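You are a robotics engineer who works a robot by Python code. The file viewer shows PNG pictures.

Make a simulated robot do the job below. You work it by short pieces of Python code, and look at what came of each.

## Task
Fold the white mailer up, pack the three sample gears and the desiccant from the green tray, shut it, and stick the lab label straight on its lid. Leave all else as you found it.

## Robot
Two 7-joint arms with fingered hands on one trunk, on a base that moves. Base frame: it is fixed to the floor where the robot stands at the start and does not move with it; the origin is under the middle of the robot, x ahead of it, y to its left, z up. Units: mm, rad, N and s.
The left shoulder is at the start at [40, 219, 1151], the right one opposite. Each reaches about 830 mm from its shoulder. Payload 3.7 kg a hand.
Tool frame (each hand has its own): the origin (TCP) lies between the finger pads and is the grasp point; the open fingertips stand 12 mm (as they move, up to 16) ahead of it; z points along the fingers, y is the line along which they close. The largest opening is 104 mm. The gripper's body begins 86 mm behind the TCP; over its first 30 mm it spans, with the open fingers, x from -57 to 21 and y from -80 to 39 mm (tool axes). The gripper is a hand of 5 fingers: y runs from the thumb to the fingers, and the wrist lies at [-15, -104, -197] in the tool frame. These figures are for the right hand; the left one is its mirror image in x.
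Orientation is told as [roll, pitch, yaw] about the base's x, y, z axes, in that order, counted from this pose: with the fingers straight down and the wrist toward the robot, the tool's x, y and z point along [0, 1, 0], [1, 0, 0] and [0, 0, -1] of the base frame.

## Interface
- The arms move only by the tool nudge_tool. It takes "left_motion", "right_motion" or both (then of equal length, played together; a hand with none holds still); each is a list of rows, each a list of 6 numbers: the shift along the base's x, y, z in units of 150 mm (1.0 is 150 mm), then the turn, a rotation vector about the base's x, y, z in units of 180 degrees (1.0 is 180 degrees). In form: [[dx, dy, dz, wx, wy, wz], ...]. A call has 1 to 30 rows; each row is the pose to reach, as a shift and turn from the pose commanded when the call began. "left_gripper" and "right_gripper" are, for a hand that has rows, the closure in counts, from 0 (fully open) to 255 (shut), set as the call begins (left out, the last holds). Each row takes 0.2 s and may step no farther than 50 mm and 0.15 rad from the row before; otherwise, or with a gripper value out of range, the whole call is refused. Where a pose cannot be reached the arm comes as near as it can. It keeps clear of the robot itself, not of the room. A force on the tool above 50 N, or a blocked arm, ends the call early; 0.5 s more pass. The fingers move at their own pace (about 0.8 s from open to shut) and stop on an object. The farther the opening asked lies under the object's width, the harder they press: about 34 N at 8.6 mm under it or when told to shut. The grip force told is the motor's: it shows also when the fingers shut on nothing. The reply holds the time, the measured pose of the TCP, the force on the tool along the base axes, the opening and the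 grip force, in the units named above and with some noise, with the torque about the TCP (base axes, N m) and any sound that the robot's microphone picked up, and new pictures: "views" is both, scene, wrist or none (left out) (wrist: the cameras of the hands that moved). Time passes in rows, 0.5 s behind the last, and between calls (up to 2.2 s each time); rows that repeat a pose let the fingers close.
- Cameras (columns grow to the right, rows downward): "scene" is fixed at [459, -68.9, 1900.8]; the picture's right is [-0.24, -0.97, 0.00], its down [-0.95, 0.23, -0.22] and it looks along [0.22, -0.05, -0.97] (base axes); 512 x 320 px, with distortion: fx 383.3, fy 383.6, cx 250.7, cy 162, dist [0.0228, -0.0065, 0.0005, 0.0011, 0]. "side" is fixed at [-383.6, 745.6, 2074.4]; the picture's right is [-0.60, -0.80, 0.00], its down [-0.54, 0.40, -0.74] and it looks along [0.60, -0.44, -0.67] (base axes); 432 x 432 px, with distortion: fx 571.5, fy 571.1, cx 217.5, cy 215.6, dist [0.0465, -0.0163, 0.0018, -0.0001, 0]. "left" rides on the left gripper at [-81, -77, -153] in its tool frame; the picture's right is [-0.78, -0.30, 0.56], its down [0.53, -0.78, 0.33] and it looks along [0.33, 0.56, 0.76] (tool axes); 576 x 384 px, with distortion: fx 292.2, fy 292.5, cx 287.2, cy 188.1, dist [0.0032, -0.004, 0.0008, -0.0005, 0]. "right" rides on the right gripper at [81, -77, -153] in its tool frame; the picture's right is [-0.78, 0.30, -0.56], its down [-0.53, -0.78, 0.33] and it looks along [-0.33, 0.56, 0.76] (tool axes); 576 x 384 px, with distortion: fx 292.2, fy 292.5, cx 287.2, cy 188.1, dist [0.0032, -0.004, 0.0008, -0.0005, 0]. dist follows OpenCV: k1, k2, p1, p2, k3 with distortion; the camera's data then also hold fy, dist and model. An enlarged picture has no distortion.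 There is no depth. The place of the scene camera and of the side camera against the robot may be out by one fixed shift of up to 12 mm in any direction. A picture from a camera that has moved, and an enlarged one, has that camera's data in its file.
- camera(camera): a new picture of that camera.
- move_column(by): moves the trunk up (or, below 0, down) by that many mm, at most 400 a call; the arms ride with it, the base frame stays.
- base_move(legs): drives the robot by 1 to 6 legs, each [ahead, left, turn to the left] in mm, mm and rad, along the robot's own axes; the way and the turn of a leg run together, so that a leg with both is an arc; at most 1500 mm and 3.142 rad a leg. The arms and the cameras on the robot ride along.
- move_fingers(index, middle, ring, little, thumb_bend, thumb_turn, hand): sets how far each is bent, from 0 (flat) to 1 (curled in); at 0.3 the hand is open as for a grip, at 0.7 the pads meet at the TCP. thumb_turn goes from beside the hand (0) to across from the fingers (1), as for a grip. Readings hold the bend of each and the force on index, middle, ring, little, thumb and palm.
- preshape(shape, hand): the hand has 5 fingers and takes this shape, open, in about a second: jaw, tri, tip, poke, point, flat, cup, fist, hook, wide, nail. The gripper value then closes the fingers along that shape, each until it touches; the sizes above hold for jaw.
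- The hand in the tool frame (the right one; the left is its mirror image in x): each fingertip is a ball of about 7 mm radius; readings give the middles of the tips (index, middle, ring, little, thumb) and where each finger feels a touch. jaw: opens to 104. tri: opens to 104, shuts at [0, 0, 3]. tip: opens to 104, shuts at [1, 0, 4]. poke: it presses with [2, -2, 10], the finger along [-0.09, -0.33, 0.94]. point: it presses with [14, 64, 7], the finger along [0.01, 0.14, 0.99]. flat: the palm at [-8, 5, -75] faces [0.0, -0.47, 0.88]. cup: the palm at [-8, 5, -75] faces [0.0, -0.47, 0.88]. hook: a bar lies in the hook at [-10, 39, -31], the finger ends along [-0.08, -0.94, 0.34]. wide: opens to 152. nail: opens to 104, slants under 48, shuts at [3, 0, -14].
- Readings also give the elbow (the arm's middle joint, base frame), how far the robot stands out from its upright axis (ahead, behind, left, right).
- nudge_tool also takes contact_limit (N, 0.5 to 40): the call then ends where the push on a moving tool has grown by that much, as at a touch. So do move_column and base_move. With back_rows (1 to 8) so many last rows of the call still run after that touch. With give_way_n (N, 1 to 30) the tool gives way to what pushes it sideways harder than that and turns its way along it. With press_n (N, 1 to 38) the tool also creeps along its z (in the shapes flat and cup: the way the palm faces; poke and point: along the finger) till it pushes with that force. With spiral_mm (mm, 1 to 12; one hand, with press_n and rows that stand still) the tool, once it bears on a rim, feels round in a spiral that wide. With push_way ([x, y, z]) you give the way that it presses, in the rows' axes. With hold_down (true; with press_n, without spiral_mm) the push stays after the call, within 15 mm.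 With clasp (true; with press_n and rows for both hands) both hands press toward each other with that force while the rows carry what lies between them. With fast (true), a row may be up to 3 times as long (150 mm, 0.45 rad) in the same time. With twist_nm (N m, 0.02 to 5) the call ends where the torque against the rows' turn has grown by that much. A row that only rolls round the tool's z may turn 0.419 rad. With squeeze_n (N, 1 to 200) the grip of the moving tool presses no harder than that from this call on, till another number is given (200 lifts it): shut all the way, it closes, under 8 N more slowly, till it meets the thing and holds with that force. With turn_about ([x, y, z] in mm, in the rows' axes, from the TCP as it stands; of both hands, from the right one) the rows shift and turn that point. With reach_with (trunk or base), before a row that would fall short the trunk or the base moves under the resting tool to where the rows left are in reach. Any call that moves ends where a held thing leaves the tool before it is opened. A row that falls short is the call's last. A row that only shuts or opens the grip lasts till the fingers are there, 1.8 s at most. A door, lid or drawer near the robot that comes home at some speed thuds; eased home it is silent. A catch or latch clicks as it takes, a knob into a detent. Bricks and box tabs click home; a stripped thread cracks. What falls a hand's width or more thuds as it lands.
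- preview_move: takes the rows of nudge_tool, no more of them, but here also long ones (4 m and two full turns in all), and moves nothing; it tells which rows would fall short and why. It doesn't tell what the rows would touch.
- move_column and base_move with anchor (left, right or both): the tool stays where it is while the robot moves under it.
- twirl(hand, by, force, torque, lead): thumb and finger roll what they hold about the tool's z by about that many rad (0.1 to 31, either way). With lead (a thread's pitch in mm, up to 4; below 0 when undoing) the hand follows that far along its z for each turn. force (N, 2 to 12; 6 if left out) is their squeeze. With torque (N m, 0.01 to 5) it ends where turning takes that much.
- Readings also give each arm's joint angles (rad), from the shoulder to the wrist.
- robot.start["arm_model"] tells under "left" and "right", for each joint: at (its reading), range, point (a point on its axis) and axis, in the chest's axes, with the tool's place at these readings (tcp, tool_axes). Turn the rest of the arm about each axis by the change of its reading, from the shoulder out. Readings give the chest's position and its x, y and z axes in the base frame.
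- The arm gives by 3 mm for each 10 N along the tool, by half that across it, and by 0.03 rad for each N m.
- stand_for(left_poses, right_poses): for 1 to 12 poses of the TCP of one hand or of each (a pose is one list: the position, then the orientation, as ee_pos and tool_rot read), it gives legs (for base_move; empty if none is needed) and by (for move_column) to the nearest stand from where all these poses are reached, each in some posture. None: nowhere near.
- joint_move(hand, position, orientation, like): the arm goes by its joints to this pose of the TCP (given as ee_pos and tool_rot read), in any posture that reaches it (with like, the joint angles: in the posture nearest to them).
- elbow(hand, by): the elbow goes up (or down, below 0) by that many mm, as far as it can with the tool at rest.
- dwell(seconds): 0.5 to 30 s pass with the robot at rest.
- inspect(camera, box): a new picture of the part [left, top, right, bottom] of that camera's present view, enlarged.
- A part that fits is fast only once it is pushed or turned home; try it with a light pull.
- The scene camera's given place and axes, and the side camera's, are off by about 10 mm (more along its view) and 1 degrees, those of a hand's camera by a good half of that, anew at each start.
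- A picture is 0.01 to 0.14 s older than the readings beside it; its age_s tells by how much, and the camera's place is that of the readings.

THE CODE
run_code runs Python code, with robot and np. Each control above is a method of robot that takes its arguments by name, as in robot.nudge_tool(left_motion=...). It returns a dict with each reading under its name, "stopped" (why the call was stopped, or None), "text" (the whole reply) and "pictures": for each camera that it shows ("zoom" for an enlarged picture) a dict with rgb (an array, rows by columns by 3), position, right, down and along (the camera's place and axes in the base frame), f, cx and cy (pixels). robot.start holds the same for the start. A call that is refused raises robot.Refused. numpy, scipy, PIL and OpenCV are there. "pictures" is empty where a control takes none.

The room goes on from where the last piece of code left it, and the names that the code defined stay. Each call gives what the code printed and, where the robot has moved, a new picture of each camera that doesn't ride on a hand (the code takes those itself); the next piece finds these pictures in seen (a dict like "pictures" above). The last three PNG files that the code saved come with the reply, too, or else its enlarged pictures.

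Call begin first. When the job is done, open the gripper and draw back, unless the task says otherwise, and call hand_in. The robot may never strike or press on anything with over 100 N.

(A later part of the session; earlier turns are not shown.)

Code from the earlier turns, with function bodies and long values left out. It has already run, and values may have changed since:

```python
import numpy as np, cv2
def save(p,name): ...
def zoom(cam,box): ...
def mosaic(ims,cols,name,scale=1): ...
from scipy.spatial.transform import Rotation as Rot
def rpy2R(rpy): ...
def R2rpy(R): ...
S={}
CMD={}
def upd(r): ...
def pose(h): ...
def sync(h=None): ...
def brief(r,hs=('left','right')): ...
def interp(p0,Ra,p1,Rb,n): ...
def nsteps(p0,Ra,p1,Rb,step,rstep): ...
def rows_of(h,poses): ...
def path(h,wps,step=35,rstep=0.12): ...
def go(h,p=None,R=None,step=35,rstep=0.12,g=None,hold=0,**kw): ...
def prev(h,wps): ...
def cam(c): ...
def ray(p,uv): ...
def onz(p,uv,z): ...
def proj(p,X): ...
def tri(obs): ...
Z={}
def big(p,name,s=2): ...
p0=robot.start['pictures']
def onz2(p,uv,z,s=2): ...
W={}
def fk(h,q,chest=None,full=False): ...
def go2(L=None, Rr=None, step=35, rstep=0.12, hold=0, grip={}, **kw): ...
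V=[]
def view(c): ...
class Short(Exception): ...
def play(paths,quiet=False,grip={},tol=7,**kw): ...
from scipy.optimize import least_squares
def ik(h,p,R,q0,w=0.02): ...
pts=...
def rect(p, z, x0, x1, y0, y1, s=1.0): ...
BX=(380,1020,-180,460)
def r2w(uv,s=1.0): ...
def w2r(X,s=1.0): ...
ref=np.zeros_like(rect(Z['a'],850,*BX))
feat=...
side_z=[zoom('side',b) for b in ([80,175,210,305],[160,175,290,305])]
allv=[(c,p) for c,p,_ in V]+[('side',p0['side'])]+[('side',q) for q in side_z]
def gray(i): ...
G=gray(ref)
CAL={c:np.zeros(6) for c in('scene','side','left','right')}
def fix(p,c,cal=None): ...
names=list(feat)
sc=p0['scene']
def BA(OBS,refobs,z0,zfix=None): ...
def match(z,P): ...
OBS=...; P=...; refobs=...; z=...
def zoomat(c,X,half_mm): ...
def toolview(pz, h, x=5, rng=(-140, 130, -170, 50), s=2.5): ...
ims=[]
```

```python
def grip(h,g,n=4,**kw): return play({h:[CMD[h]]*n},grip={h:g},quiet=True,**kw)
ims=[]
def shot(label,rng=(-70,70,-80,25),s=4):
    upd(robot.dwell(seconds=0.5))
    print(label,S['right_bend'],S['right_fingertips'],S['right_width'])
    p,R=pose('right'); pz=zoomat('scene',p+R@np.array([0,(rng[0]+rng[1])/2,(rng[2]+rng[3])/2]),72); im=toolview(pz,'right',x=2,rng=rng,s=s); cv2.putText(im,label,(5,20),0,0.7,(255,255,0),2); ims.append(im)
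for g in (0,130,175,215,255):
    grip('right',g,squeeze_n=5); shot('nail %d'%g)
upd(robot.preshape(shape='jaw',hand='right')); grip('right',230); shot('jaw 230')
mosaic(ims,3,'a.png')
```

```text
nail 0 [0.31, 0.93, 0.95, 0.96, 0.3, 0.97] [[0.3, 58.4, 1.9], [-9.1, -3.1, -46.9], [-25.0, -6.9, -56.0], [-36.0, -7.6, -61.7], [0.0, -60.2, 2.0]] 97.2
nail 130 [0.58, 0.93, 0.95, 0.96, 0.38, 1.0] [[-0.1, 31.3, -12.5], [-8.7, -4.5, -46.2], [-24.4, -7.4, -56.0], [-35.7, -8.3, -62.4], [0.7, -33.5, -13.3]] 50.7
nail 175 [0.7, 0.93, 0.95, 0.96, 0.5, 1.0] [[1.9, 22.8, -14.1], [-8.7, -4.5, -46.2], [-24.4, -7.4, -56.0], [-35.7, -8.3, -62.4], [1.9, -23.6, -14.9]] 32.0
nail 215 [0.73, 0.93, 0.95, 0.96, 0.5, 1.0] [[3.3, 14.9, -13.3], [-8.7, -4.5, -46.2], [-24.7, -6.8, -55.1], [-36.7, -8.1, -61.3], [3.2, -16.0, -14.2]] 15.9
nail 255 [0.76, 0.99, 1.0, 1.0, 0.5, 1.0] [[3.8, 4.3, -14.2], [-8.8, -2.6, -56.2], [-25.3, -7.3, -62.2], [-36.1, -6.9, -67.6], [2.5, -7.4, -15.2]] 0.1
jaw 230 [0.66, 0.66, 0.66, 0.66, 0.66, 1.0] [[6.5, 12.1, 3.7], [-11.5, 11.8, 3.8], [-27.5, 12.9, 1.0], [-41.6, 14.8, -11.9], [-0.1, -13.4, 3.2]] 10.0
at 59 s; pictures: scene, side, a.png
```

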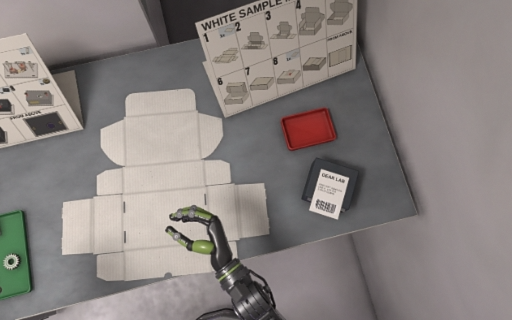

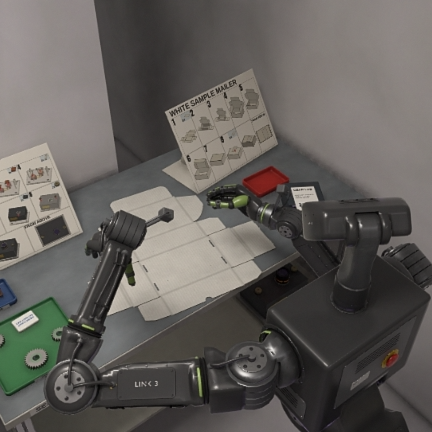

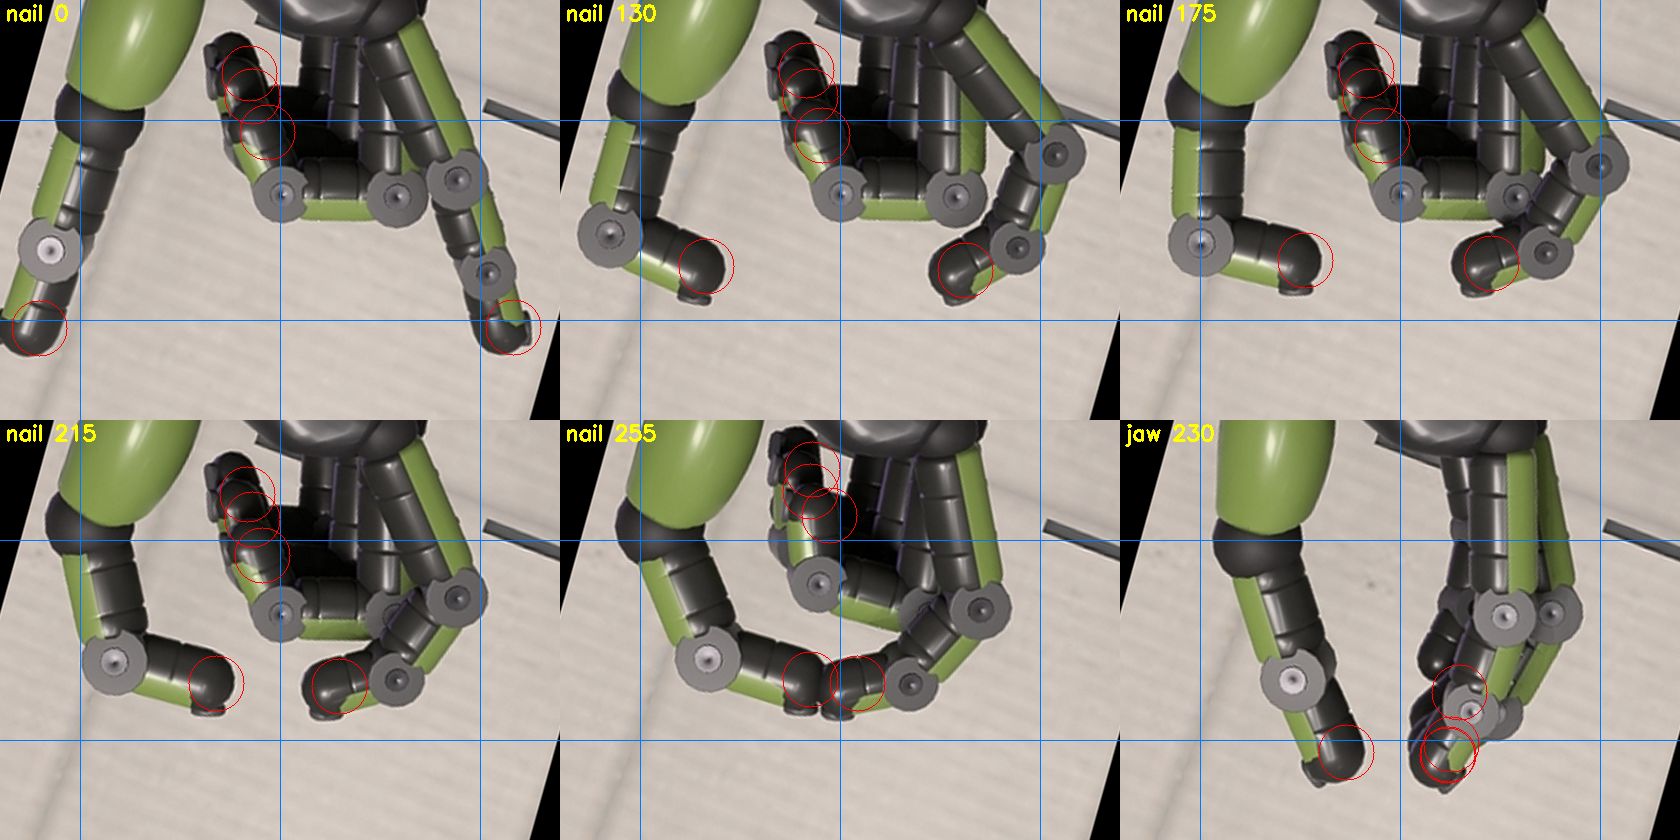

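```python
def geom(z):
    global W,C,U,Vv
    for k in pts:
        for n,uv in pts[k].items(): W[n]=onz2(fix(Z[k],'scene'),uv,z)[0]
    C=(W['baseBL']+W['baseFL']+W['baseBR']+W['baseFR'])/4
    Vv=(W['innL_B']+W['innL_F']-W['innR_B']-W['innR_F']); Vv/=np.linalg.norm(Vv); U=np.array([Vv[1],-Vv[0],0])
    print(C,np.degrees(np.arctan2(U[1],U[0])))
    print('; '.join('%s %.1f %.1f'%(n,(X-C)@U,(X-C)@Vv) for n,X in W.items()))
    print(W['edge1'],W['edge2'],W['edge3'],W['cardcorner'],W['card2corner'])
pts={'a':dict(baseBL=(553,106),baseFL=(560,424),sideL_B=(390,121),sideL_F=(391,440),innL_B=(223,151),innL_F=(219,442),earFL1=(411,452),earFL2=(411,565),earFL3=(464,588),frontTL=(564,589),slotL1a=(562,147),slotL1b=(563,211),slotL2a=(566,312),slotL2b=(567,378),notch=(807,565),tabL1a=(216,188),tabL1b=(216,237),edge1=(580,638),edge2=(900,556)),
'b':dict(baseBR=(437,111),baseFR=(457,415),sideR_B=(590,99),sideR_F=(616,399),innR_B=(747,97),innR_F=(775,369),frontTR=(466,571),earFR2=(607,518),slotR1a=(431,154),slotR1b=(435,213),slotR2a=(441,310),slotR2b=(446,372),edge3=(1020,406)),
'c':dict(backTL=(285,464),backTR=(718,424),lidBL=(298,460),lidBR=(705,422),lidTL=(293,197),lidTR=(685,162),tuckL0=(302,195),tuckR0=(676,163),tuckT1=(335,71),tuckT2=(630,45),wingL1=(167,263),wingL2=(168,354),wingR1=(814,204),wingR2=(821,297),earBL1=(148,510),earBL2=(149,608),earBR1=(856,445),earBR2=(862,543),cardcorner=(833,201),card2corner=(79,263))}
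geom(824.2)
upd(robot.preshape(shape='point',hand='right')); upd(robot.dwell(seconds=0.5)); print(S['right_fingertips'])
def tipw(h,i=0):
    p,R=pose(h); return p+R@np.array(S[h+'_fingertips'][i])
def tcp_for(h,X,R,i=0,t=None):
    if np.shape(R)==(3,): R=rpy2R(R)
    return np.array(X,float)-R@np.array(S[h+'_fingertips'][i] if t is None else t), R
def gotip(h,X,R=None,i=0,**kw):
    p,R=tcp_for(h,X,CMD[h][1] if R is None else R,i); return go(h,p,R,**kw)
gotip('right',[490,-175,1000],[0,0,0.3])
gotip('right',[490,-175,860],[0,0,0.3])
r=gotip('right',[490,-175,815],step=4,contact_limit=3); print(tipw('right'))
upd(robot.dwell(seconds=1)); print(tipw('right'),S['right_ft_force'],S['right_finger forces'],S['right_fingertips'][0])
print(r['text'])
```

```text
[608.59 125.39 824.2 ] -7.682877596321803
baseBL 77.5 115.9; baseFL -77.7 115.4; sideL_B 77.6 196.5; sideL_F -77.5 196.2; innL_B 70.3 278.5; innL_F -70.5 278.1; earFL1 -84.0 186.6; earFL2 -136.3 186.8; earFL3 -149.2 162.0; frontTL -154.2 115.0; slotL1a 56.5 111.8; slotL1b 24.7 112.0; slotL2a -24.7 111.5; slotL2b -56.3 111.6; notch -154.4 0.2; tabL1a 52.2 281.7; tabL1b 28.0 281.2; edge1 -177.1 108.0; edge2 -154.6 -43.9; baseBR 78.4 -116.0; baseFR -78.2 -115.3; sideR_B 77.2 -196.3; sideR_F -77.9 -196.1; innR_B 70.5 -278.5; innR_F -70.7 -278.1; frontTR -154.4 -114.4; earFR2 -135.7 -186.4; slotR1a 56.1 -111.3; slotR1b 25.1 -111.3; slotR2a -24.8 -110.9; slotR2b -56.3 -111.3; edge3 -101.0 -400.1; backTL 154.2 114.8; backTR 154.6 -115.0; lidBL 155.8 107.9; lidBR 156.3 -108.2; lidTL 304.0 107.6; lidTR 304.5 -107.0; tuckL0 304.7 102.7; tuckR0 304.4 -102.0; tuckT1 376.1 83.0; tuckT2 376.7 -80.8; wingL1 272.3 176.2; wingL2 220.8 176.0; wingR1 273.6 -175.7; wingR2 220.1 -175.3; earBL1 136.1 186.9; earBL2 83.7 186.5; earBR1 136.2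 -187.3; earBR2 83.0 -186.0; cardcorner 274.4 -186.2; card2corner 276.8 223.6
[447.47 256.06 824.2 ] [449.54 102.5  824.2 ] [ 454.97 -257.6   824.2 ] [855.59 -95.82 824.2 ] [912.74 309.94 824.2 ]
[[14.1, 62.8, -0.4], [-9.7, -6.8, -57.8], [-25.0, -9.2, -62.8], [-36.2, -10.1, -66.2], [17.7, 31.9, -27.3]]
t=65.1 stopped=None
 right p=[433.2, -204.2, 999.4] rpy=[0.002, 0.001, 0.3] F=[0.2, 0.1, -1.0] w=0.0 g=0.0 ff=[0.0, 0.0, 0.0, 0.0, 0.0, 0.1]
  | right joints allow a turn about the tool's z of: [2.793, -3.316]
t=67.1 stopped=None
 right p=[434.7, -203.5, 861.8] rpy=[0.002, 0.001, 0.3] F=[-0.8, 0.3, 0.0] w=0.0 g=0.1 ff=[0.1, 0.0, 0.1, 0.1, 0.1, 0.1]
  | right joints allow a turn about the tool's z of: [2.443, -3.316]
t=69.9 stopped=stopped in row 11 (right hand): the force on the tool changed by as much as was asked; the commanded pose now lies on the row's line, as far along as the tool got
 right p=[435.5, -204.9, 826.2] rpy=[0.003, -0.004, 0.302] F=[-0.4, 0.7, 0.6] w=0.0 g=0.0 ff=[1.8, 0.1, 0.1, 0.0, 0.1, 0.0]
  | right_touch: [[13.6, 63.5, 6.3], -, -, -, -]
  | right joints allow a turn about the tool's z of: [1.396, -3.316]
  | stopped in row 11 (right hand): the force on the tool changed by as much as was asked; the commanded pose now lies on the row's line, as far along as the tool got
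[ 491.26 -172.76  826.89]
[ 490.96 -172.86  826.89] [0.3, 0.4, 2.0] [1.8, 0.0, 0.1, 0.0, 0.1, 0.0] [14.1, 62.8, -0.4]
clock: 69.9
left_ee_pos: [450.4, 400.3, 1130.9]
left_tool_rot: [-0.001, 0.003, 0.0]
left_ft_force: [-0.3, -0.3, -0.1]
left_torque: [-0.02, 0.05, 0.02]
left_width: 104.1
left_grip_force: 0.1
left_shape: jaw
left_bend: [0.3, 0.3, 0.3, 0.3, 0.3, 0.97]
left_finger forces: [0.1, 0.0, 0.0, 0.1, 0.0, 0.0]
left_fingertips: [[-5.2, 57.5, 3.1], [10.7, 60.2, 4.4], [27.7, 60.3, 0.4], [42.4, 57.1, -18.9], [-0.6, -58.9, 2.3]]
left_joint angles: [1.576, 1.072, -0.951, 2.028, 1.33, -1.73, 0.843]
left_elbow: [206.1, 618.1, 1170.9]
right_ee_pos: [435.5, -204.9, 826.2]
right_tool_rot: [0.003, -0.004, 0.302]
right_ft_force: [-0.4, 0.7, 0.6]
right_torque: [0.11, -0.09, 0.01]
right_width: 0.0
right_grip_force: 0.0
right_shape: point
right_bend: [0.29, 1.0, 1.0, 1.0, 0.97, 0.87]
right_finger forces: [1.8, 0.1, 0.1, 0.0, 0.1, 0.0]
right_fingertips: [[14.1, 62.8, -0.4], [-9.7, -6.8, -57.8], [-25.0, -9.2, -62.8], [-36.2, -10.1, -66.2], [16.8, 29.4, -27.0]]
right_touch: [[13.6, 63.5, 6.3], -, -, -, -]
right_joint angles: [0.25, 1.269, -0.524, 2.0, 0.981, -0.841, 0.36]
right_elbow: [84.9, -392.9, 1062.4]
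right joints allow a turn about the tool's z of: [1.396, -3.316]
trunk travel left (down, up): [-395.0, 77.0]
robot x, y, heading: [-3.7, 127.3, 0.004]
stands out: [528.0, 347.0, 565.0, 594.0]
chest position: [1.1, 128.7, 1157.8]
chest axes: [[1.0, 0.0027, -0.0013], [-0.0027, 1.0, 0.0002], [0.0013, -0.0002, 1.0]]
stopped in row 11 (right hand): the force on the tool changed by as much as was asked; the commanded pose now lies on the row's line, as far along as the tool got
at 71 s; pictures: scene, side
```

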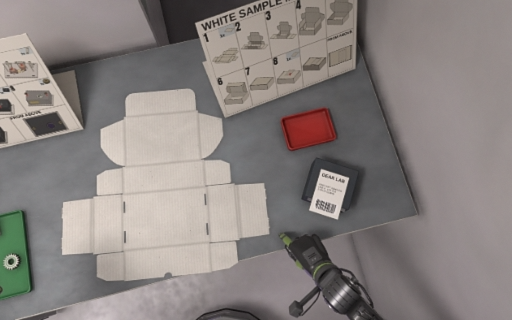

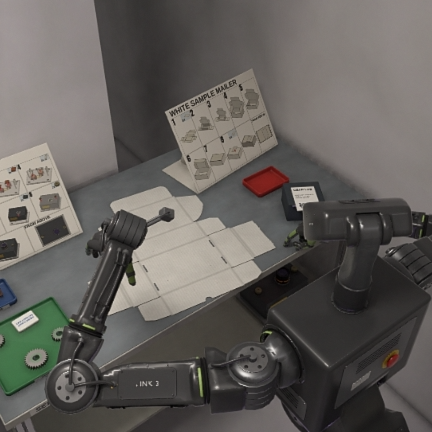

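```python
def settle(h=None,t=0.5):
    upd(robot.dwell(seconds=t)); sync(h)
def L(u,v,z): return np.array([C[0],C[1],0])+u*U+v*Vv+np.array([0,0,z])
def loc(X): X=np.array(X); return np.array([(X-C)@U,(X-C)@Vv,X[2]])
gotip('right',tipw('right')+[0,0,25],quiet=True)
for X in (L(-30,-240,845),L(-110,-230,845)):
    gotip('right',X,quiet=True); settle('right'); gotip('right',X-[0,0,10],quiet=True)
    r=gotip('right',X-[0,0,25],step=1.5,contact_limit=2.5,quiet=True); upd(robot.dwell(seconds=1)); print(tipw('right'),S['right_ft_force'],S['right_finger forces'])
    if X[1]>-100: pass
    gotip('right',X,quiet=True)
p=cam('right'); save(p,'a.png')
pz=zoomat('right',L(-77,-196,822),25); big(pz,'b.png',1.5)
pz=zoomat('right',L(-145,-170,822),25); big(pz,'c.png',1.5)
```

```text
[ 546.06 -109.76  828.02] [0.3, -0.8, 2.2] [1.8, 0.0, 0.1, 0.0, 0.1, 0.0]
[472.43 -89.4  827.55] [-0.6, 0.1, 1.3] [1.0, 0.0, 0.0, 0.0, 0.0, 0.1]
at 84 s; pictures: scene, side, a.png, b.png, c.png
```

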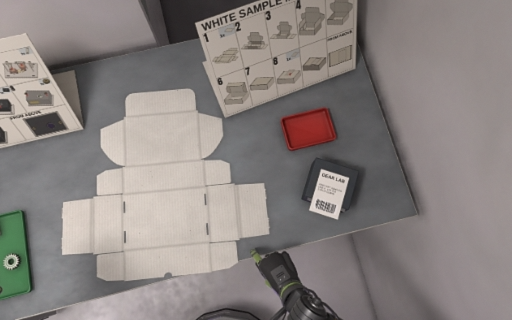

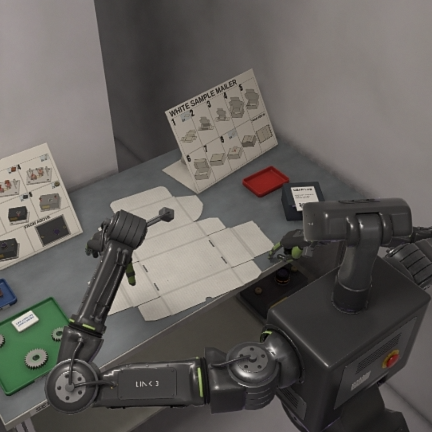

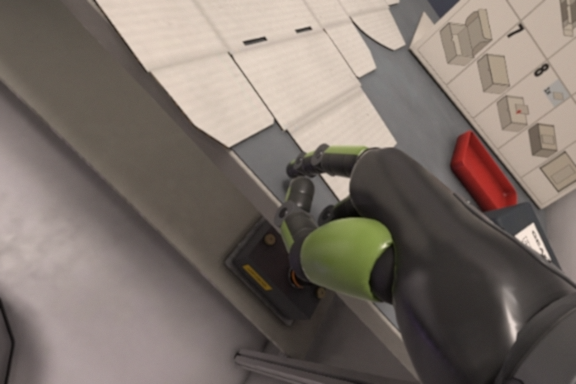

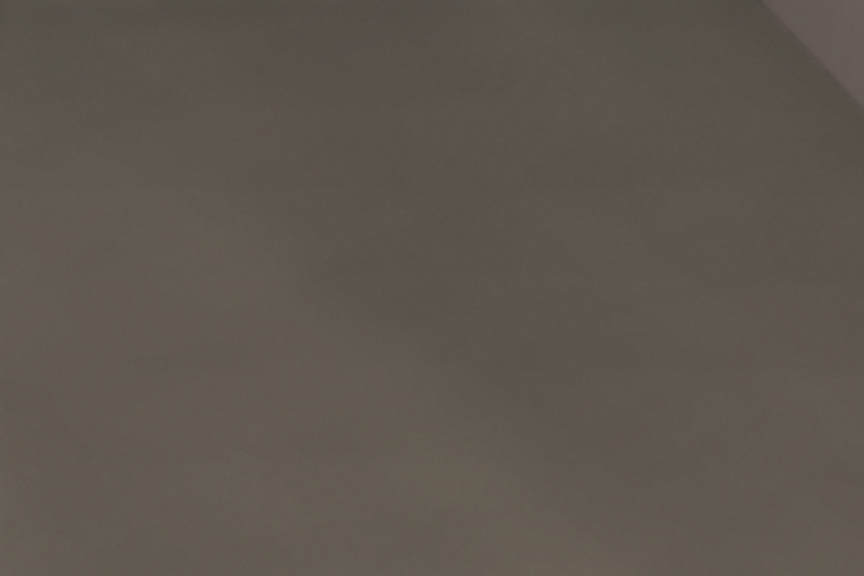

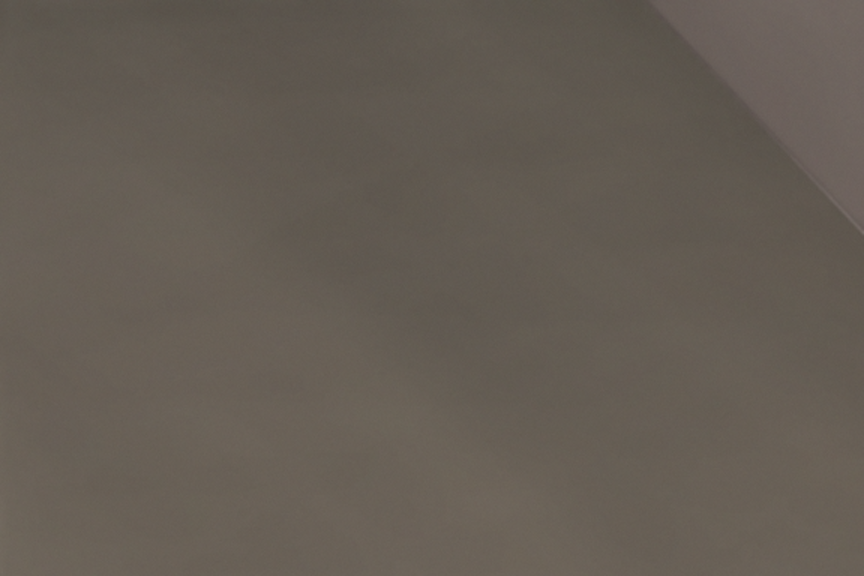

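```python
def zoomat(c,X,half_mm):
    base=p0[c] if c in('scene','side') else cam(c)
    pc=fix(base,c); uv=proj(pc,X)[0]; d=(np.array(X)-pc['position'])@pc['along']; hh=half_mm*pc['f']/d
    H,Wd=base['rgb'].shape[:2]; hh=min(hh,H/2); hw=hh*Wd/H
    x0=np.clip(uv[0]-hw,0,max(0,Wd-2*hw)); y0=np.clip(uv[1]-hh,0,max(0,H-2*hh))
    return fix(zoom(c,[x0,y0,min(Wd,x0+2*hw),min(H,y0+2*hh)]),c)
ims=[zoomat('right',L(-77,-196,822),25),zoomat('right',L(-145,-170,822),25),zoomat('right',L(-77,-115,822),25),zoomat('right',L(83,-190,822),40)]
mosaic(ims,2,'a.png',1.3)
```

```text
at 84 s; pictures: a.png
```

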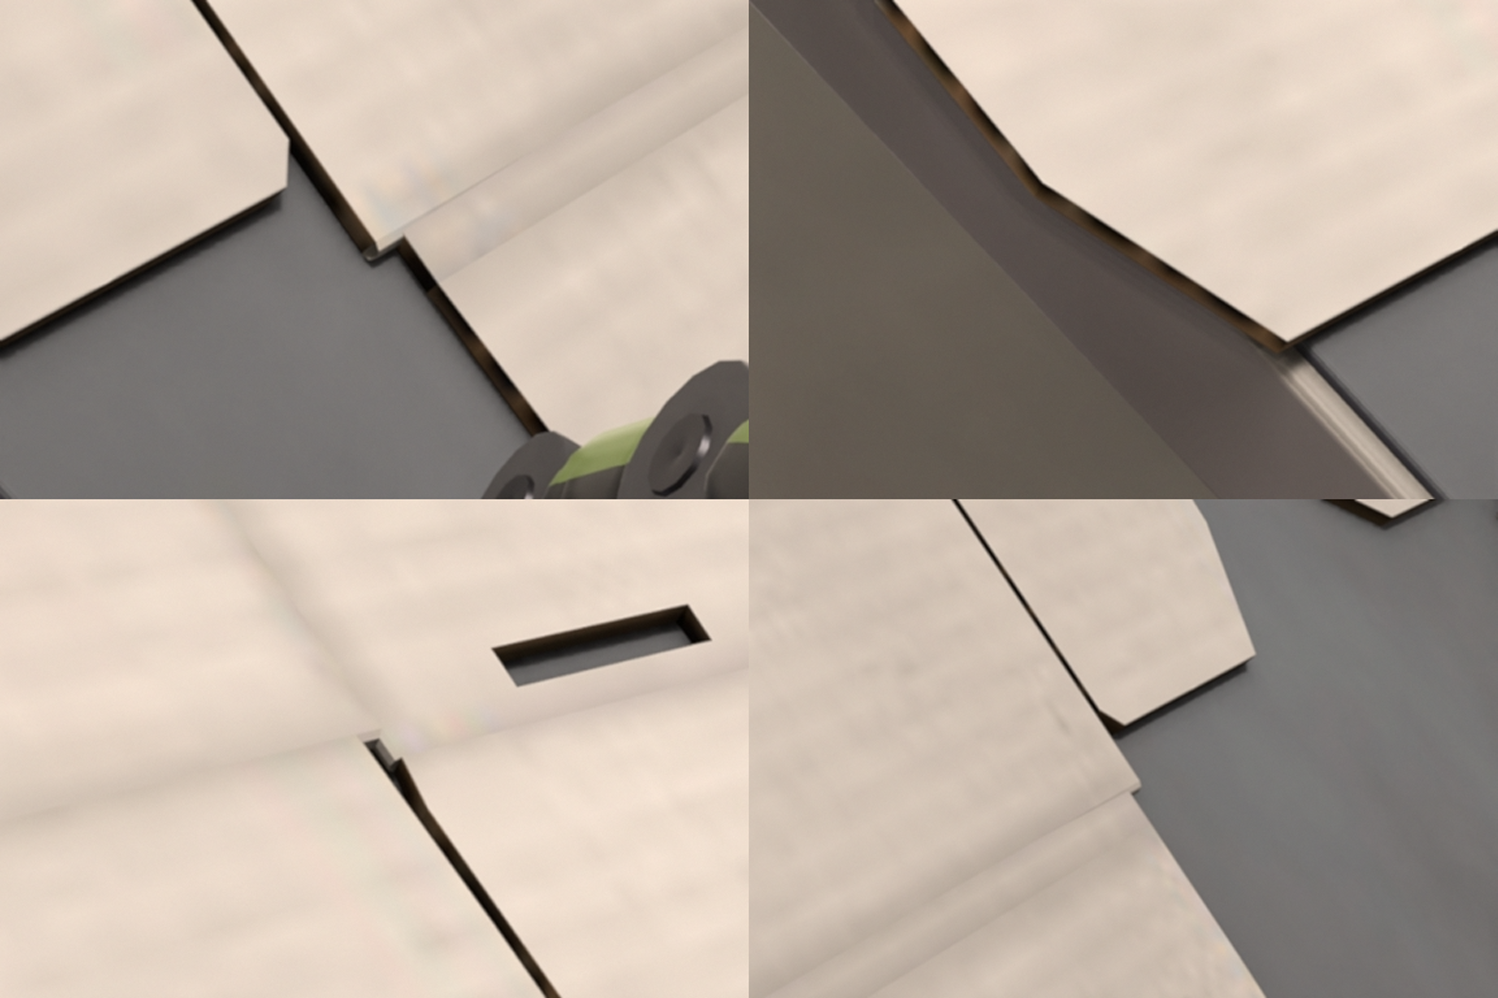

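```python
gotip('right',[470,-120,960],quiet=True)
go('right',[330,-60,950],[0,0,0.6]); settle()
pa=fix(cam('right'),'right')
go('right',[330,-20,1000],[0,0.6,0.9]); settle()
pb=fix(cam('right'),'right')
pc_=fix(zoom('scene',[170,240,330,320]),'scene'); pd=fix(zoom('side',[130,260,400,432]),'side')
mosaic([pa,pb,pc_,pd],2,'a.png',1.2); print(S['stands out'])
```

```text
t=86.8 stopped=None
 right p=[344.7, -76.5, 950.5] rpy=[-0.004, 0.002, 0.555] F=[-0.5, -0.2, -0.1] w=0.0 g=0.0 ff=[0.0, 0.0, 0.1, 0.0, 0.0, 0.0]
  | right hand out of reach, approached as far as the arm can: row 4 (row 4: joint 4 at its end (1 is at the shoulder); short by 22.0 mm and 0.052 rad)
  | right joints allow a turn about the tool's z of: [0.0, -3.84]
Traceback (most recent call last):
  File "code19", line 3, in <module>
    go('right',[330,-60,950],[0,0,0.6]); settle()
    ~~^^^^^^^^^^^^^^^^^^^^^^^^^^^^^^^^^
  File "code4", line 59, in go
    return play({h:ps},grip=({h:g} if g is not None else {}),**kw)
  File "code10", line 21, in play
    brief(r,tuple(paths)); raise Short(r['stopped'])
                           ^^^^^^^^^^^^^^^^^^^^^^^^^
Short: None
at 87 s; pictures: scene, side
```

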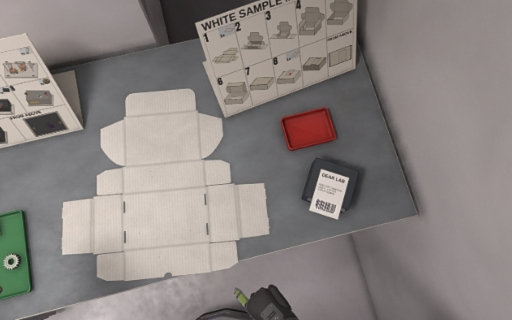

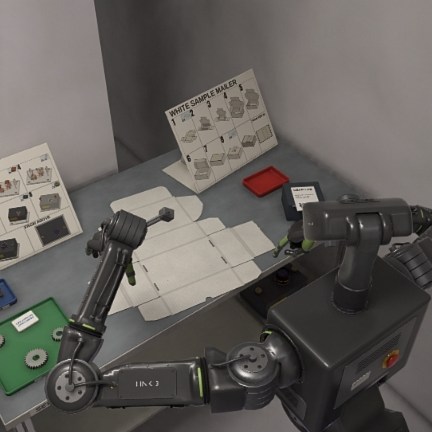

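```python
settle()
pa=fix(cam('right'),'right')
go('right',[400,-40,1000],[0,0.45,0.55]); settle()
pb=fix(cam('right'),'right')
pc_=fix(zoom('scene',[170,240,330,320]),'scene'); pd=fix(zoom('side',[130,260,400,432]),'side')
mosaic([pa,pb,pc_,pd],2,'a.png',1.2); print(S['stands out'])
```

```text
t=88.6 stopped=None
 right p=[401.0, -40.6, 999.5] rpy=[0.004, 0.456, 0.553] F=[1.2, -0.2, 0.5] w=0.0 g=0.1 ff=[0.1, 0.0, 0.0, 0.1, 0.1, 0.0]
  | right joints allow a turn about the tool's z of: [2.618, -2.443]
[527.0, 346.0, 567.0, 488.0]
at 89 s; pictures: scene, side, a.png
```

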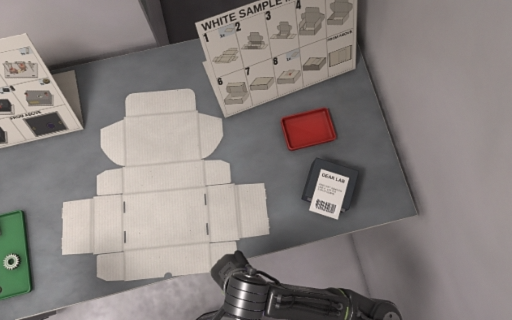

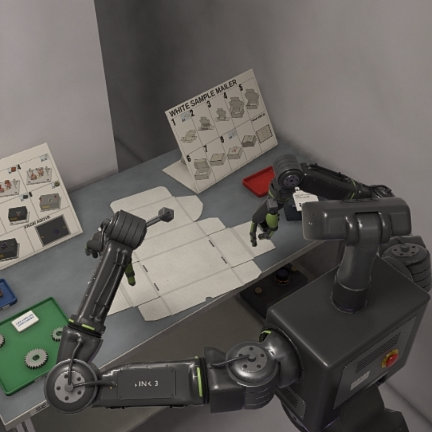

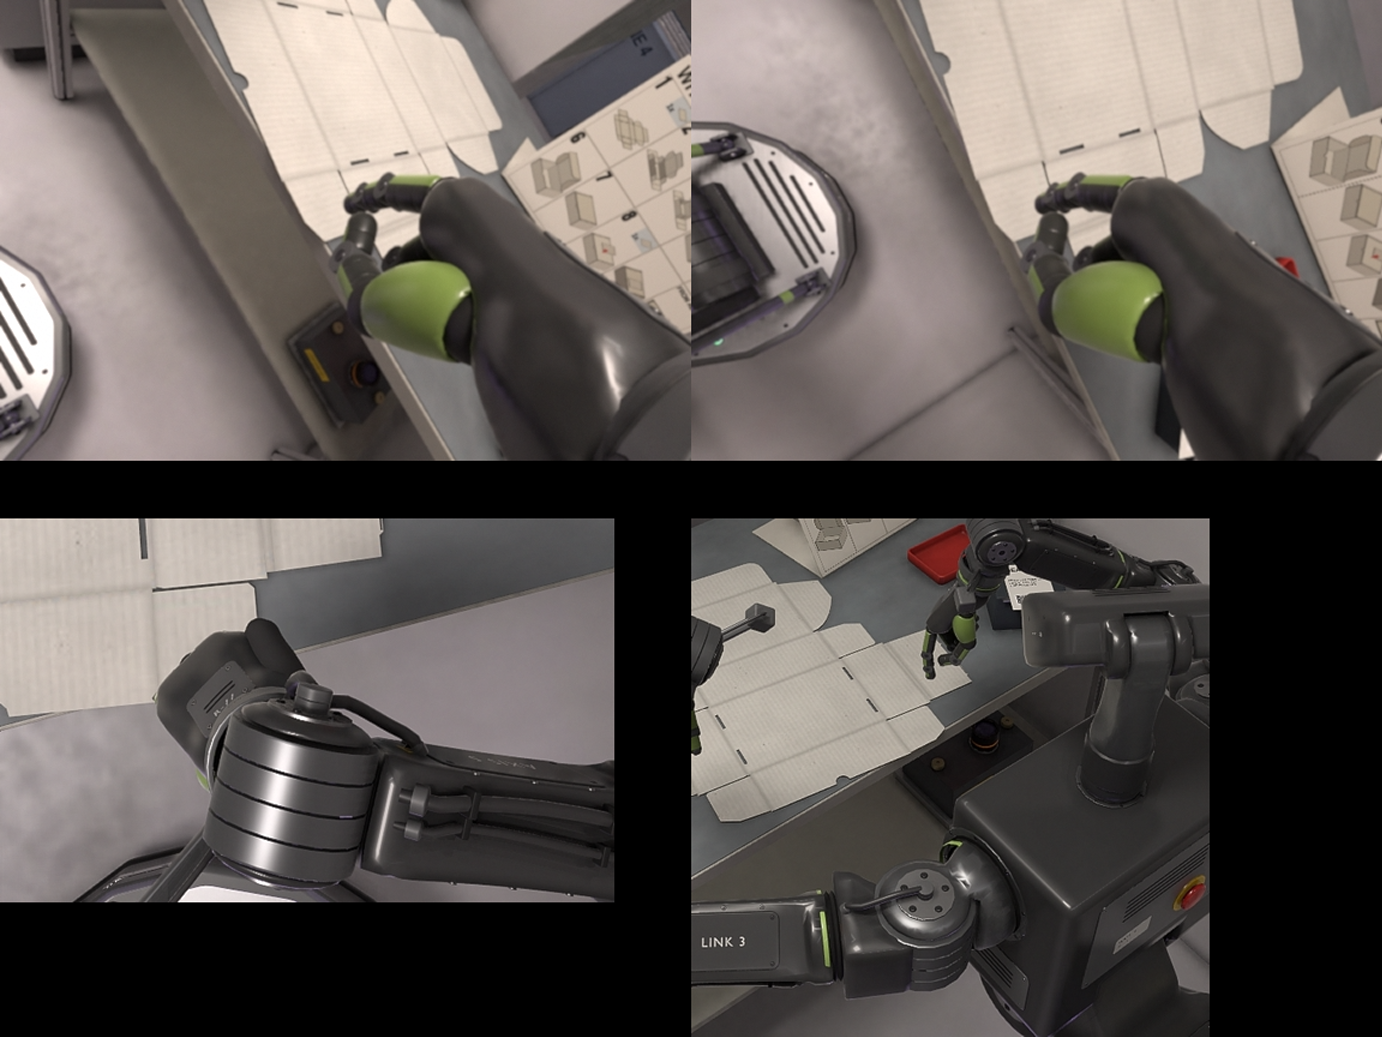

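```python
for z in (100,200,300):
    print(z,onz(pb,[((857-691)/1.2,245/1.2),((850-691)/1.2,205/1.2),((845-691)/1.2,278/1.2)],z).round(0).tolist(), onz(fix(sc,'scene'),[(245,303)],z).round(0))
    print('  shelf',onz(pa,[(200/1.2,250/1.2),(300/1.2,410/1.2)],z).round(0).tolist())
```

```text
100 [[228.0, -7.0, 100.0], [261.0, 99.0, 100.0], [162.0, -74.0, 100.0]] [[263. -14. 100.]]
  shelf [[585.0, 110.0, 100.0], [606.0, -430.0, 100.0]]
200 [[240.0, -3.0, 200.0], [270.0, 93.0, 200.0], [180.0, -64.0, 200.0]] [[275. -17. 200.]]
  shelf [[551.0, 95.0, 200.0], [570.0, -391.0, 200.0]]
300 [[252.0, 1.0, 300.0], [279.0, 87.0, 300.0], [199.0, -54.0, 300.0]] [[286. -21. 300.]]
  shelf [[516.0, 81.0, 300.0], [533.0, -353.0, 300.0]]
at 89 s; pictures: none, as the robot has not moved
```

```python
go('right',[450,-200,1000],[0,0,0.3],quiet=True)
ang=np.arctan2(U[1],U[0])
Rh=rpy2R([0,0,ang-np.pi/2])
q,e,er=ik('left',L(5,45,835),Rh,np.array(S['left_joint angles'])); print(q,e,er)
prev('left',[(L(5,45,950),Rh),(L(5,45,835),Rh)])
go('left',L(5,45,950),Rh,g=110)
go('left',L(5,45,850),Rh); settle('left'); print(S['left_fingertips'])
r=go('left',L(5,45,822),step=2,contact_limit=4); upd(robot.dwell(seconds=0.5)); brief(r,['left']); print([tipw('left',i) for i in range(5)])
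```

```text
[ 1.32 -0.08 -0.86  0.14  1.47 -1.38 -1.63] 7.282812117678987 0.04022048005621181
left hand would fall short: row 2 (row 2: the arm is stretched; short by 86.0 mm and 0.0 rad; the last pose is in reach with the trunk moved by -100.0 mm; with reach_with the robot looks for a place from which the rows are in reach)
left fingertips at the last pose, as now bent (base frame): [[605.0, 112.0, 834.0], [622.0, 109.0, 833.0], [638.0, 106.0, 837.0], [654.0, 107.0, 856.0], [627.0, 227.0, 835.0]]
t=94.5 stopped=None
 left p=[619.7, 168.5, 953.6] rpy=[0.0, 0.001, -1.708] F=[0.4, 0.7, -0.3] w=57.9 g=0.0 ff=[0.0, 0.0, 0.0, 0.1, 0.0, 0.0]
  | left joints allow a turn about the tool's z of: [0.0, 0.0]
t=95.2 stopped=None
 left p=[618.0, 167.3, 920.3] rpy=[0.0, 0.003, -1.708] F=[0.9, -0.5, 0.0] w=57.9 g=0.1 ff=[0.0, 0.1, 0.0, 0.0, 0.1, 0.1]
  | left hand out of reach, approached as far as the arm can: row 2 (row 2: the arm is stretched; short by 34.0 mm and 0.0 rad)
  | left joints allow a turn about the tool's z of: [0.0, 0.0]
Traceback (most recent call last):
  File "code22", line 8, in <module>
    go('left',L(5,45,850),Rh); settle('left'); print(S['left_fingertips'])
    ~~^^^^^^^^^^^^^^^^^^^^^^^
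  File "code4", line 59, in go
    return play({h:ps},grip=({h:g} if g is not None else {}),**kw)
  File "code10", line 21, in play
    brief(r,tuple(paths)); raise Short(r['stopped'])
                           ^^^^^^^^^^^^^^^^^^^^^^^^^
Short: None
at 95 s; pictures: scene, side
```

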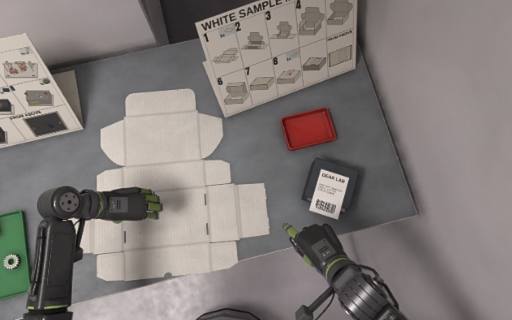

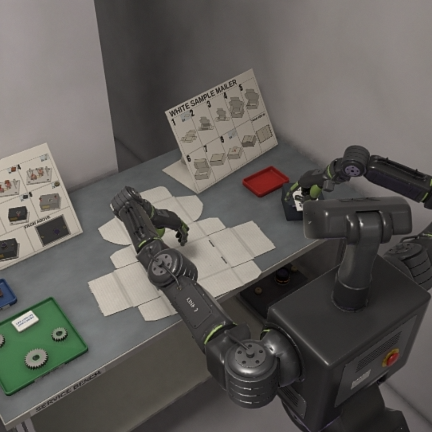

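```python
go('left',[520,330,1000],[0,0,-0.6],quiet=True)
r=upd(robot.base_move(legs=[[90,0,0]])); settle(); print(S['robot x, y, heading'],S['chest position'],r['stopped'])
upd(robot.preshape(shape='jaw',hand='right'))
V0=V; V=[]
for Lp,Lr,Rp,Rr in [([560,350,1000],[0,0,-0.6],[560,-90,1000],[0,0,0.6]),
                    ([620,330,1060],[0,0,-1.0],[620,-80,1060],[0,0,1.0]),
                    ([640,380,930],[-0.3,0,-0.6],[640,-120,930],[0.3,0,0.6]),
                    ([600,360,1000],[0,-0.3,-0.4],[600,-100,1000],[0,-0.3,0.4])]:
    r=go2([(Lp,Lr)],[(Rp,Rr)],quiet=True); view('left'); view('right')
allv=[(c,p) for c,p,_ in V]+[('side',p0['side'])]+[('side',q) for q in side_z]
CAL0={k:v.copy() for k,v in CAL.items()}
z=823
for it in range(2):
    OBS,refobs,ims=match(z,P); print(len(OBS)); z,P=BA(OBS,refobs,z,zfix=822.5)
geom(822.5)
```

```text
[93.0, 124.4, 0.004] [93.5, 127.8, 1155.3] None
183
z 821.288088138929 rms 1.3599747758858318 0.38988297999016674 {'scene': array([ 2.73, -2.63, 15.94,  7.72,  4.03, -8.91]), 'side': array([  3.81,   7.96, -14.45,  -0.72,  -1.28,  -6.32]), 'left': array([-2.2 ,  3.1 ,  2.01,  0.91, -2.31, -5.79]), 'right': array([ 0.68, -8.26, -3.14,  1.37,  1.19,  0.39])}
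183
z 821.2054324175272 rms 1.3622051195812583 0.35627154476396566 {'scene': array([ 3.06, -3.84, 15.96,  6.8 ,  3.35, -9.38]), 'side': array([  2.93,   6.63, -15.01,  -1.43,  -1.08,  -6.83]), 'left': array([-2.28,  3.4 ,  1.6 ,  0.42, -2.93, -5.62]), 'right': array([ 0.7 , -8.56, -2.92,  1.64,  0.93, -0.05])}
[609.69 127.08 822.5 ] -7.703572947660629
baseBL 77.7 116.2; baseFL -77.9 115.8; sideL_B 77.8 197.2; sideL_F -77.7 196.9; innL_B 70.6 279.6; innL_F -70.8 279.2; earFL1 -84.3 187.4; earFL2 -136.7 187.6; earFL3 -149.7 162.6; frontTL -154.7 115.4; slotL1a 56.6 112.2; slotL1b 24.7 112.3; slotL2a -24.7 111.8; slotL2b -56.5 112.0; notch -154.8 0.2; tabL1a 52.4 282.8; tabL1b 28.1 282.4; edge1 -177.6 108.3; edge2 -154.9 -44.1; baseBR 78.6 -116.3; baseFR -78.3 -115.7; sideR_B 77.4 -196.8; sideR_F -78.0 -196.7; innR_B 70.6 -279.1; innR_F -70.8 -278.8; frontTR -154.7 -114.8; earFR2 -136.0 -187.0; slotR1a 56.2 -111.7; slotR1b 25.2 -111.6; slotR2a -24.9 -111.3; slotR2b -56.3 -111.6; edge3 -101.1 -400.9; backTL 154.6 115.1; backTR 154.8 -115.3; lidBL 156.1 108.2; lidBR 156.5 -108.5; lidTL 304.6 107.9; lidTR 304.9 -107.2; tuckL0 305.3 103.0; tuckR0 304.8 -102.3; tuckT1 376.8 83.2; tuckT2 377.1 -81.1; wingL1 273.0 176.7; wingL2 221.3 176.5; wingR1 273.9 -176.1; wingR2 220.3 -175.7; earBL1 136.4 187.5; earBL2 84.0 187.2; earBR1 136.4 -187.8; earBR2 83.2 -186.5; cardcorner 274.6 -186.6; card2corner 277.4 224.3
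[448.17 258.26 822.5 ] [450.26 104.1  822.5 ] [ 455.75 -256.65  822.5 ] [856.81 -94.66 822.5 ] [914.68 312.14 822.5 ]
at 112 s; pictures: scene, side
```

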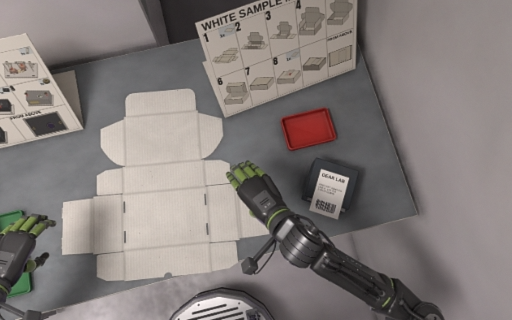

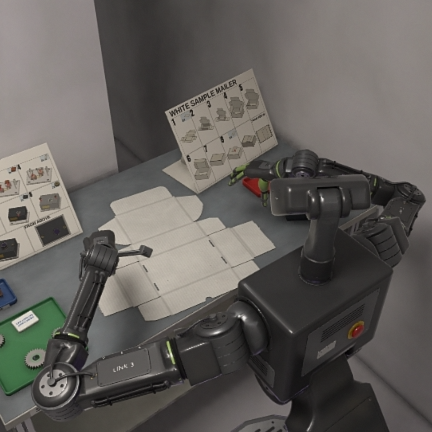

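```python
go('right',[520,-200,1000],[0,0,0.3],quiet=True)
ang=np.arctan2(U[1],U[0])
Rh=rpy2R([0,0,ang-np.pi/2])
prev('left',[(L(5,45,950),Rh),(L(5,45,835),Rh)])
go('left',L(5,45,950),Rh,g=110)
go('left',L(5,45,848),Rh); settle('left'); print(S['left_fingertips'])
r=go('left',L(5,45,822),step=2,contact_limit=4); upd(robot.dwell(seconds=0.5)); brief(r,['left']); print([tipw('left',i) for i in range(5)])
```

```text
every row is in reach
left fingertips at the last pose, as now bent (base frame): [[609.0, 136.0, 831.0], [626.0, 133.0, 831.0], [642.0, 131.0, 835.0], [656.0, 127.0, 848.0], [625.0, 209.0, 832.0]]
t=117.3 stopped=None
 left p=[620.5, 169.3, 950.6] rpy=[-0.004, -0.001, -1.71] F=[-0.2, -0.5, 0.6] w=57.9 g=0.0 ff=[0.0, 0.0, 0.0, 0.1, 0.0, 0.1]
  | left joints allow a turn about the tool's z of: [1.047, -3.84]
t=118.5 stopped=None
 left p=[618.0, 170.1, 847.8] rpy=[-0.004, -0.001, -1.71] F=[0.6, 0.0, 0.3] w=57.9 g=0.0 ff=[0.0, 0.0, 0.0, 0.0, 0.0, 0.0]
  | left joints allow a turn about the tool's z of: [0.873, -3.84]
[[-5.5, 35.8, 3.6], [11.8, 37.4, 3.7], [27.3, 37.2, -0.2], [41.0, 39.8, -12.6], [0.3, -38.8, 2.6]]
t=121.4 stopped=stopped in row 10 (left hand): the force on the tool changed by as much as was asked; the commanded pose now lies on the row's line, as far along as the tool got
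 left p=[622.4, 170.6, 834.3] rpy=[-0.004, -0.003, -1.71] F=[-0.4, 0.6, 0.1] w=57.9 g=0.1 ff=[0.4, 0.7, 0.0, 0.0, 0.0, 0.0]
  | left_touch: [[-9.7, 39.6, 12.2], [8.7, 36.1, 12.2], -, -, -]
  | left joints allow a turn about the tool's z of: [0.698, -3.84]
  | stopped in row 10 (left hand): the force on the tool changed by as much as was asked; the commanded pose now lies on the row's line, as far along as the tool got
t=122.0 stopped=stopped in row 10 (left hand): the force on the tool changed by as much as was asked; the commanded pose now lies on the row's line, as far along as the tool got
 left p=[622.3, 170.5, 834.3] rpy=[-0.004, -0.001, -1.71] F=[-0.7, 0.2, 0.0] w=57.9 g=0.1 ff=[0.2, 0.5, 0.0, 0.0, 0.1, 0.0]
  | left_touch: [[-9.7, 39.6, 12.2], [8.7, 36.1, 12.2], -, -, -]
  | left joints allow a turn about the tool's z of: [0.698, -3.84]
  | stopped in row 10 (left hand): the force on the tool changed by as much as was asked; the commanded pose now lies on the row's line, as far along as the tool got
[array([611.87, 135.81, 830.76]), array([628.78, 131.82, 830.59]), array([644.17, 129.87, 834.43]), array([657.43, 125.4 , 846.78]), array([627.97, 208.88, 831.66])]
at 122 s; pictures: scene, side
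```

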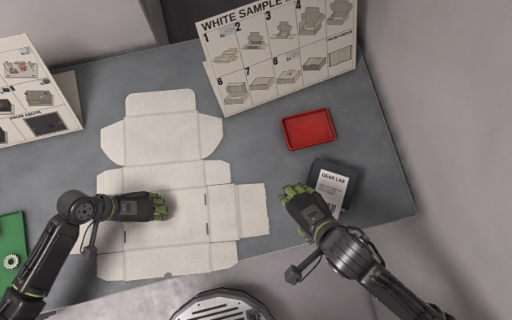

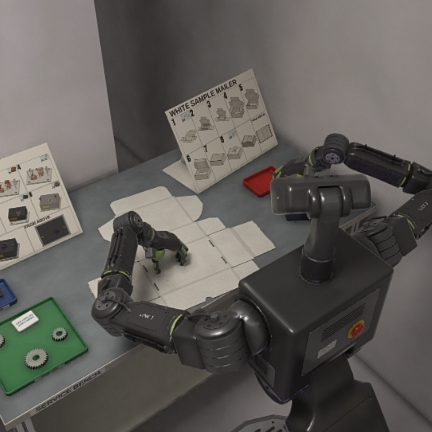

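```python
r=play({'left':[CMD['left']]*5},press_n=7)
p,R=CMD['left']; dR=Rot.from_rotvec([0,0,np.radians(8.4)]).as_matrix(); Cc=np.array([C[0],C[1],p[2]])
p1=Cc+dR@(p-Cc)+[-45,0,0]
r=play({'left':interp(p,R,p1,dR@R,12)},press_n=7,hold_down=True)
```

```text
t=123.5 stopped=None
 left p=[621.3, 170.7, 834.9] rpy=[0.001, -0.001, -1.711] F=[-0.1, 0.3, 8.0] w=60.9 g=0.1 ff=[0.4, 1.1, 0.0, 0.0, 6.1, 0.1]
  | left_mean force: [0.01, 0.35, 5.42]
  | left_touch: [[-10.3, 38.3, 12.1], [6.5, 36.7, 12.0], -, -, [-4.4, -41.9, 12.3]]
  | right_mean force: [-0.13, 0.11, -0.22]
  | left joints allow a turn about the tool's z of: [0.698, -3.84]
t=126.2 stopped=None
 left p=[572.9, 171.6, 833.8] rpy=[-0.004, -0.006, -1.557] F=[2.3, 0.1, 8.2] w=56.9 g=0.4 ff=[3.0, 0.1, 0.0, 0.0, 3.8, 0.0]
  | left_still pressing with: 7
  | left_touch: [[-8.8, 37.9, 12.1], -, -, -, [-1.0, -39.3, 10.9]]
  | left joints allow a turn about the tool's z of: [2.269, -3.491]
at 126 s; pictures: scene, side
```

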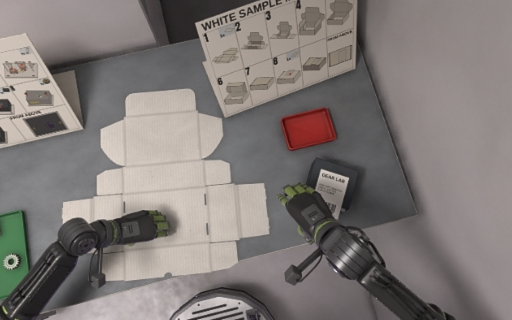

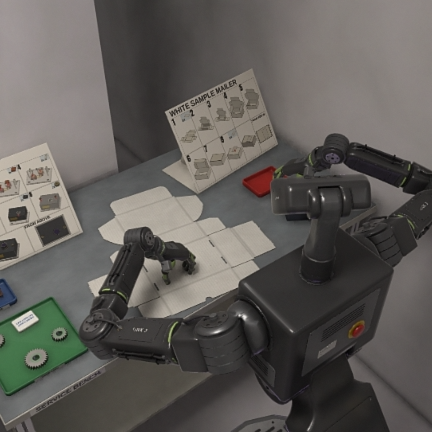

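```python
go('left',pose('left')[0]+[0,0,20],quiet=True)
go('left',L(5,30,850),Rh,g=0,hold=3,quiet=True); settle('left')
r=go('left',L(5,30,822),step=2,contact_limit=4,quiet=True)
r=play({'left':[CMD['left']]*5},press_n=6)
p,R=CMD['left']; dR=Rot.from_rotvec([0,0,np.radians(8.4)]).as_matrix(); Cc=np.array([C[0],C[1],p[2]])
p1=Cc+dR@(p-Cc)+[-45,0,0]
r=play({'left':interp(p,R,p1,dR@R,12)},press_n=6,hold_down=True)
```

```text
t=132.4 stopped=None
 left p=[617.2, 156.5, 833.8] rpy=[0.004, -0.005, -1.707] F=[-1.5, 0.9, 6.9] w=103.9 g=0.1 ff=[0.1, 5.8, 0.0, 0.0, 0.1, 0.1]
  | left_mean force: [-0.71, 0.76, 4.76]
  | left_touch: [-, [9.2, 62.3, 11.7], -, -, -]
  | right_mean force: [0.05, 0.11, -0.08]
  | left joints allow a turn about the tool's z of: [0.698, -3.665]
t=135.3 stopped=None
 left p=[570.6, 157.1, 833.8] rpy=[0.01, -0.008, -1.555] F=[2.6, -0.7, 5.4] w=103.7 g=0.1 ff=[0.1, 6.5, 0.0, 0.0, 0.1, 0.0]
  | left_still pressing with: 6
  | left_touch: [-, [8.8, 60.6, 10.9], -, -, -]
  | left joints allow a turn about the tool's z of: [2.269, -3.491]
at 135 s; pictures: scene, side
```

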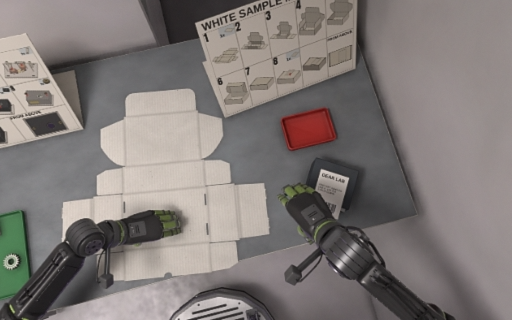

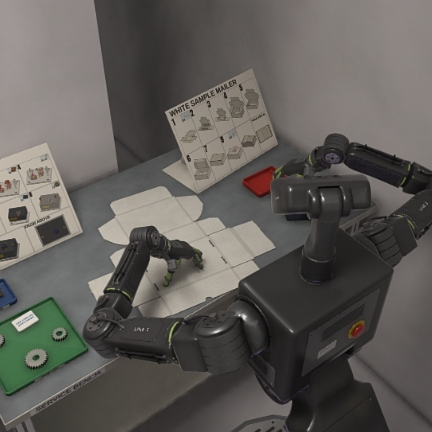

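```python
go('left',pose('left')[0]+[0,0,30],quiet=True)
upd(robot.preshape(shape='flat',hand='left')); settle('left',1); print(S['left_fingertips'],S['left_bend'])
gotip('left',L(5,0,850),Rh,i=1,quiet=True); settle('left')
r=gotip('left',L(5,0,820),i=1,step=2,contact_limit=4)
r=play({'left':[CMD['left']]*5},press_n=6,push_way=[0,0,-1])
p,R=CMD['left']; dR=Rot.from_rotvec([0,0,np.radians(8.4)]).as_matrix(); Cc=np.array([C[0],C[1],p[2]])
p1=Cc+dR@(p-Cc)+[-45,0,0]
r=play({'left':interp(p,R,p1,dR@R,12)},press_n=6,hold_down=True,push_way=[0,0,-1])
```

```text
[[-11.1, 94.5, -21.8], [11.7, 107.1, -20.4], [32.4, 98.1, -24.4], [54.7, 72.9, -33.2], [-43.4, 56.3, -47.1]] [0.0, 0.0, 0.0, 0.02, 0.19, 0.0]
t=143.4 stopped=stopped in row 16 (left hand): the force on the tool changed by as much as was asked; the commanded pose now lies on the row's line, as far along as the tool got
 left p=[618.4, 232.9, 804.9] rpy=[0.004, -0.018, -1.705] F=[-0.1, -1.3, 3.6] w=0.0 g=0.0 ff=[0.0, 3.3, 0.1, 0.0, 0.1, 0.0]
  | left_touch: [-, [11.0, 107.2, -15.9], -, -, -]
  | left joints allow a turn about the tool's z of: [0.873, -4.189]
  | stopped in row 16 (left hand): the force on the tool changed by as much as was asked; the commanded pose now lies on the row's line, as far along as the tool got
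t=144.7 stopped=None
 left p=[618.5, 233.1, 804.7] rpy=[0.005, -0.026, -1.705] F=[-0.3, -0.9, 5.0] w=0.0 g=0.1 ff=[0.1, 5.1, 0.0, 0.1, 0.0, 0.0]
  | left_mean force: [-0.38, -0.43, 5.02]
  | left_touch: [-, [10.7, 107.4, -15.3], -, -, -]
  | right_mean force: [0.0, 0.07, 0.1]
  | left joints allow a turn about the tool's z of: [0.873, -2.793]
t=147.6 stopped=None
 left p=[559.0, 233.7, 806.6] rpy=[0.005, -0.027, -1.555] F=[2.7, 0.5, 6.6] w=0.0 g=0.0 ff=[0.0, 6.0, 0.0, 0.1, 0.0, 0.0]
  | left_still pressing with: 6
  | left_touch: [-, [9.3, 105.1, -14.5], -, -, -]
  | left joints allow a turn about the tool's z of: [2.269, -2.269]
at 148 s; pictures: scene, side
```

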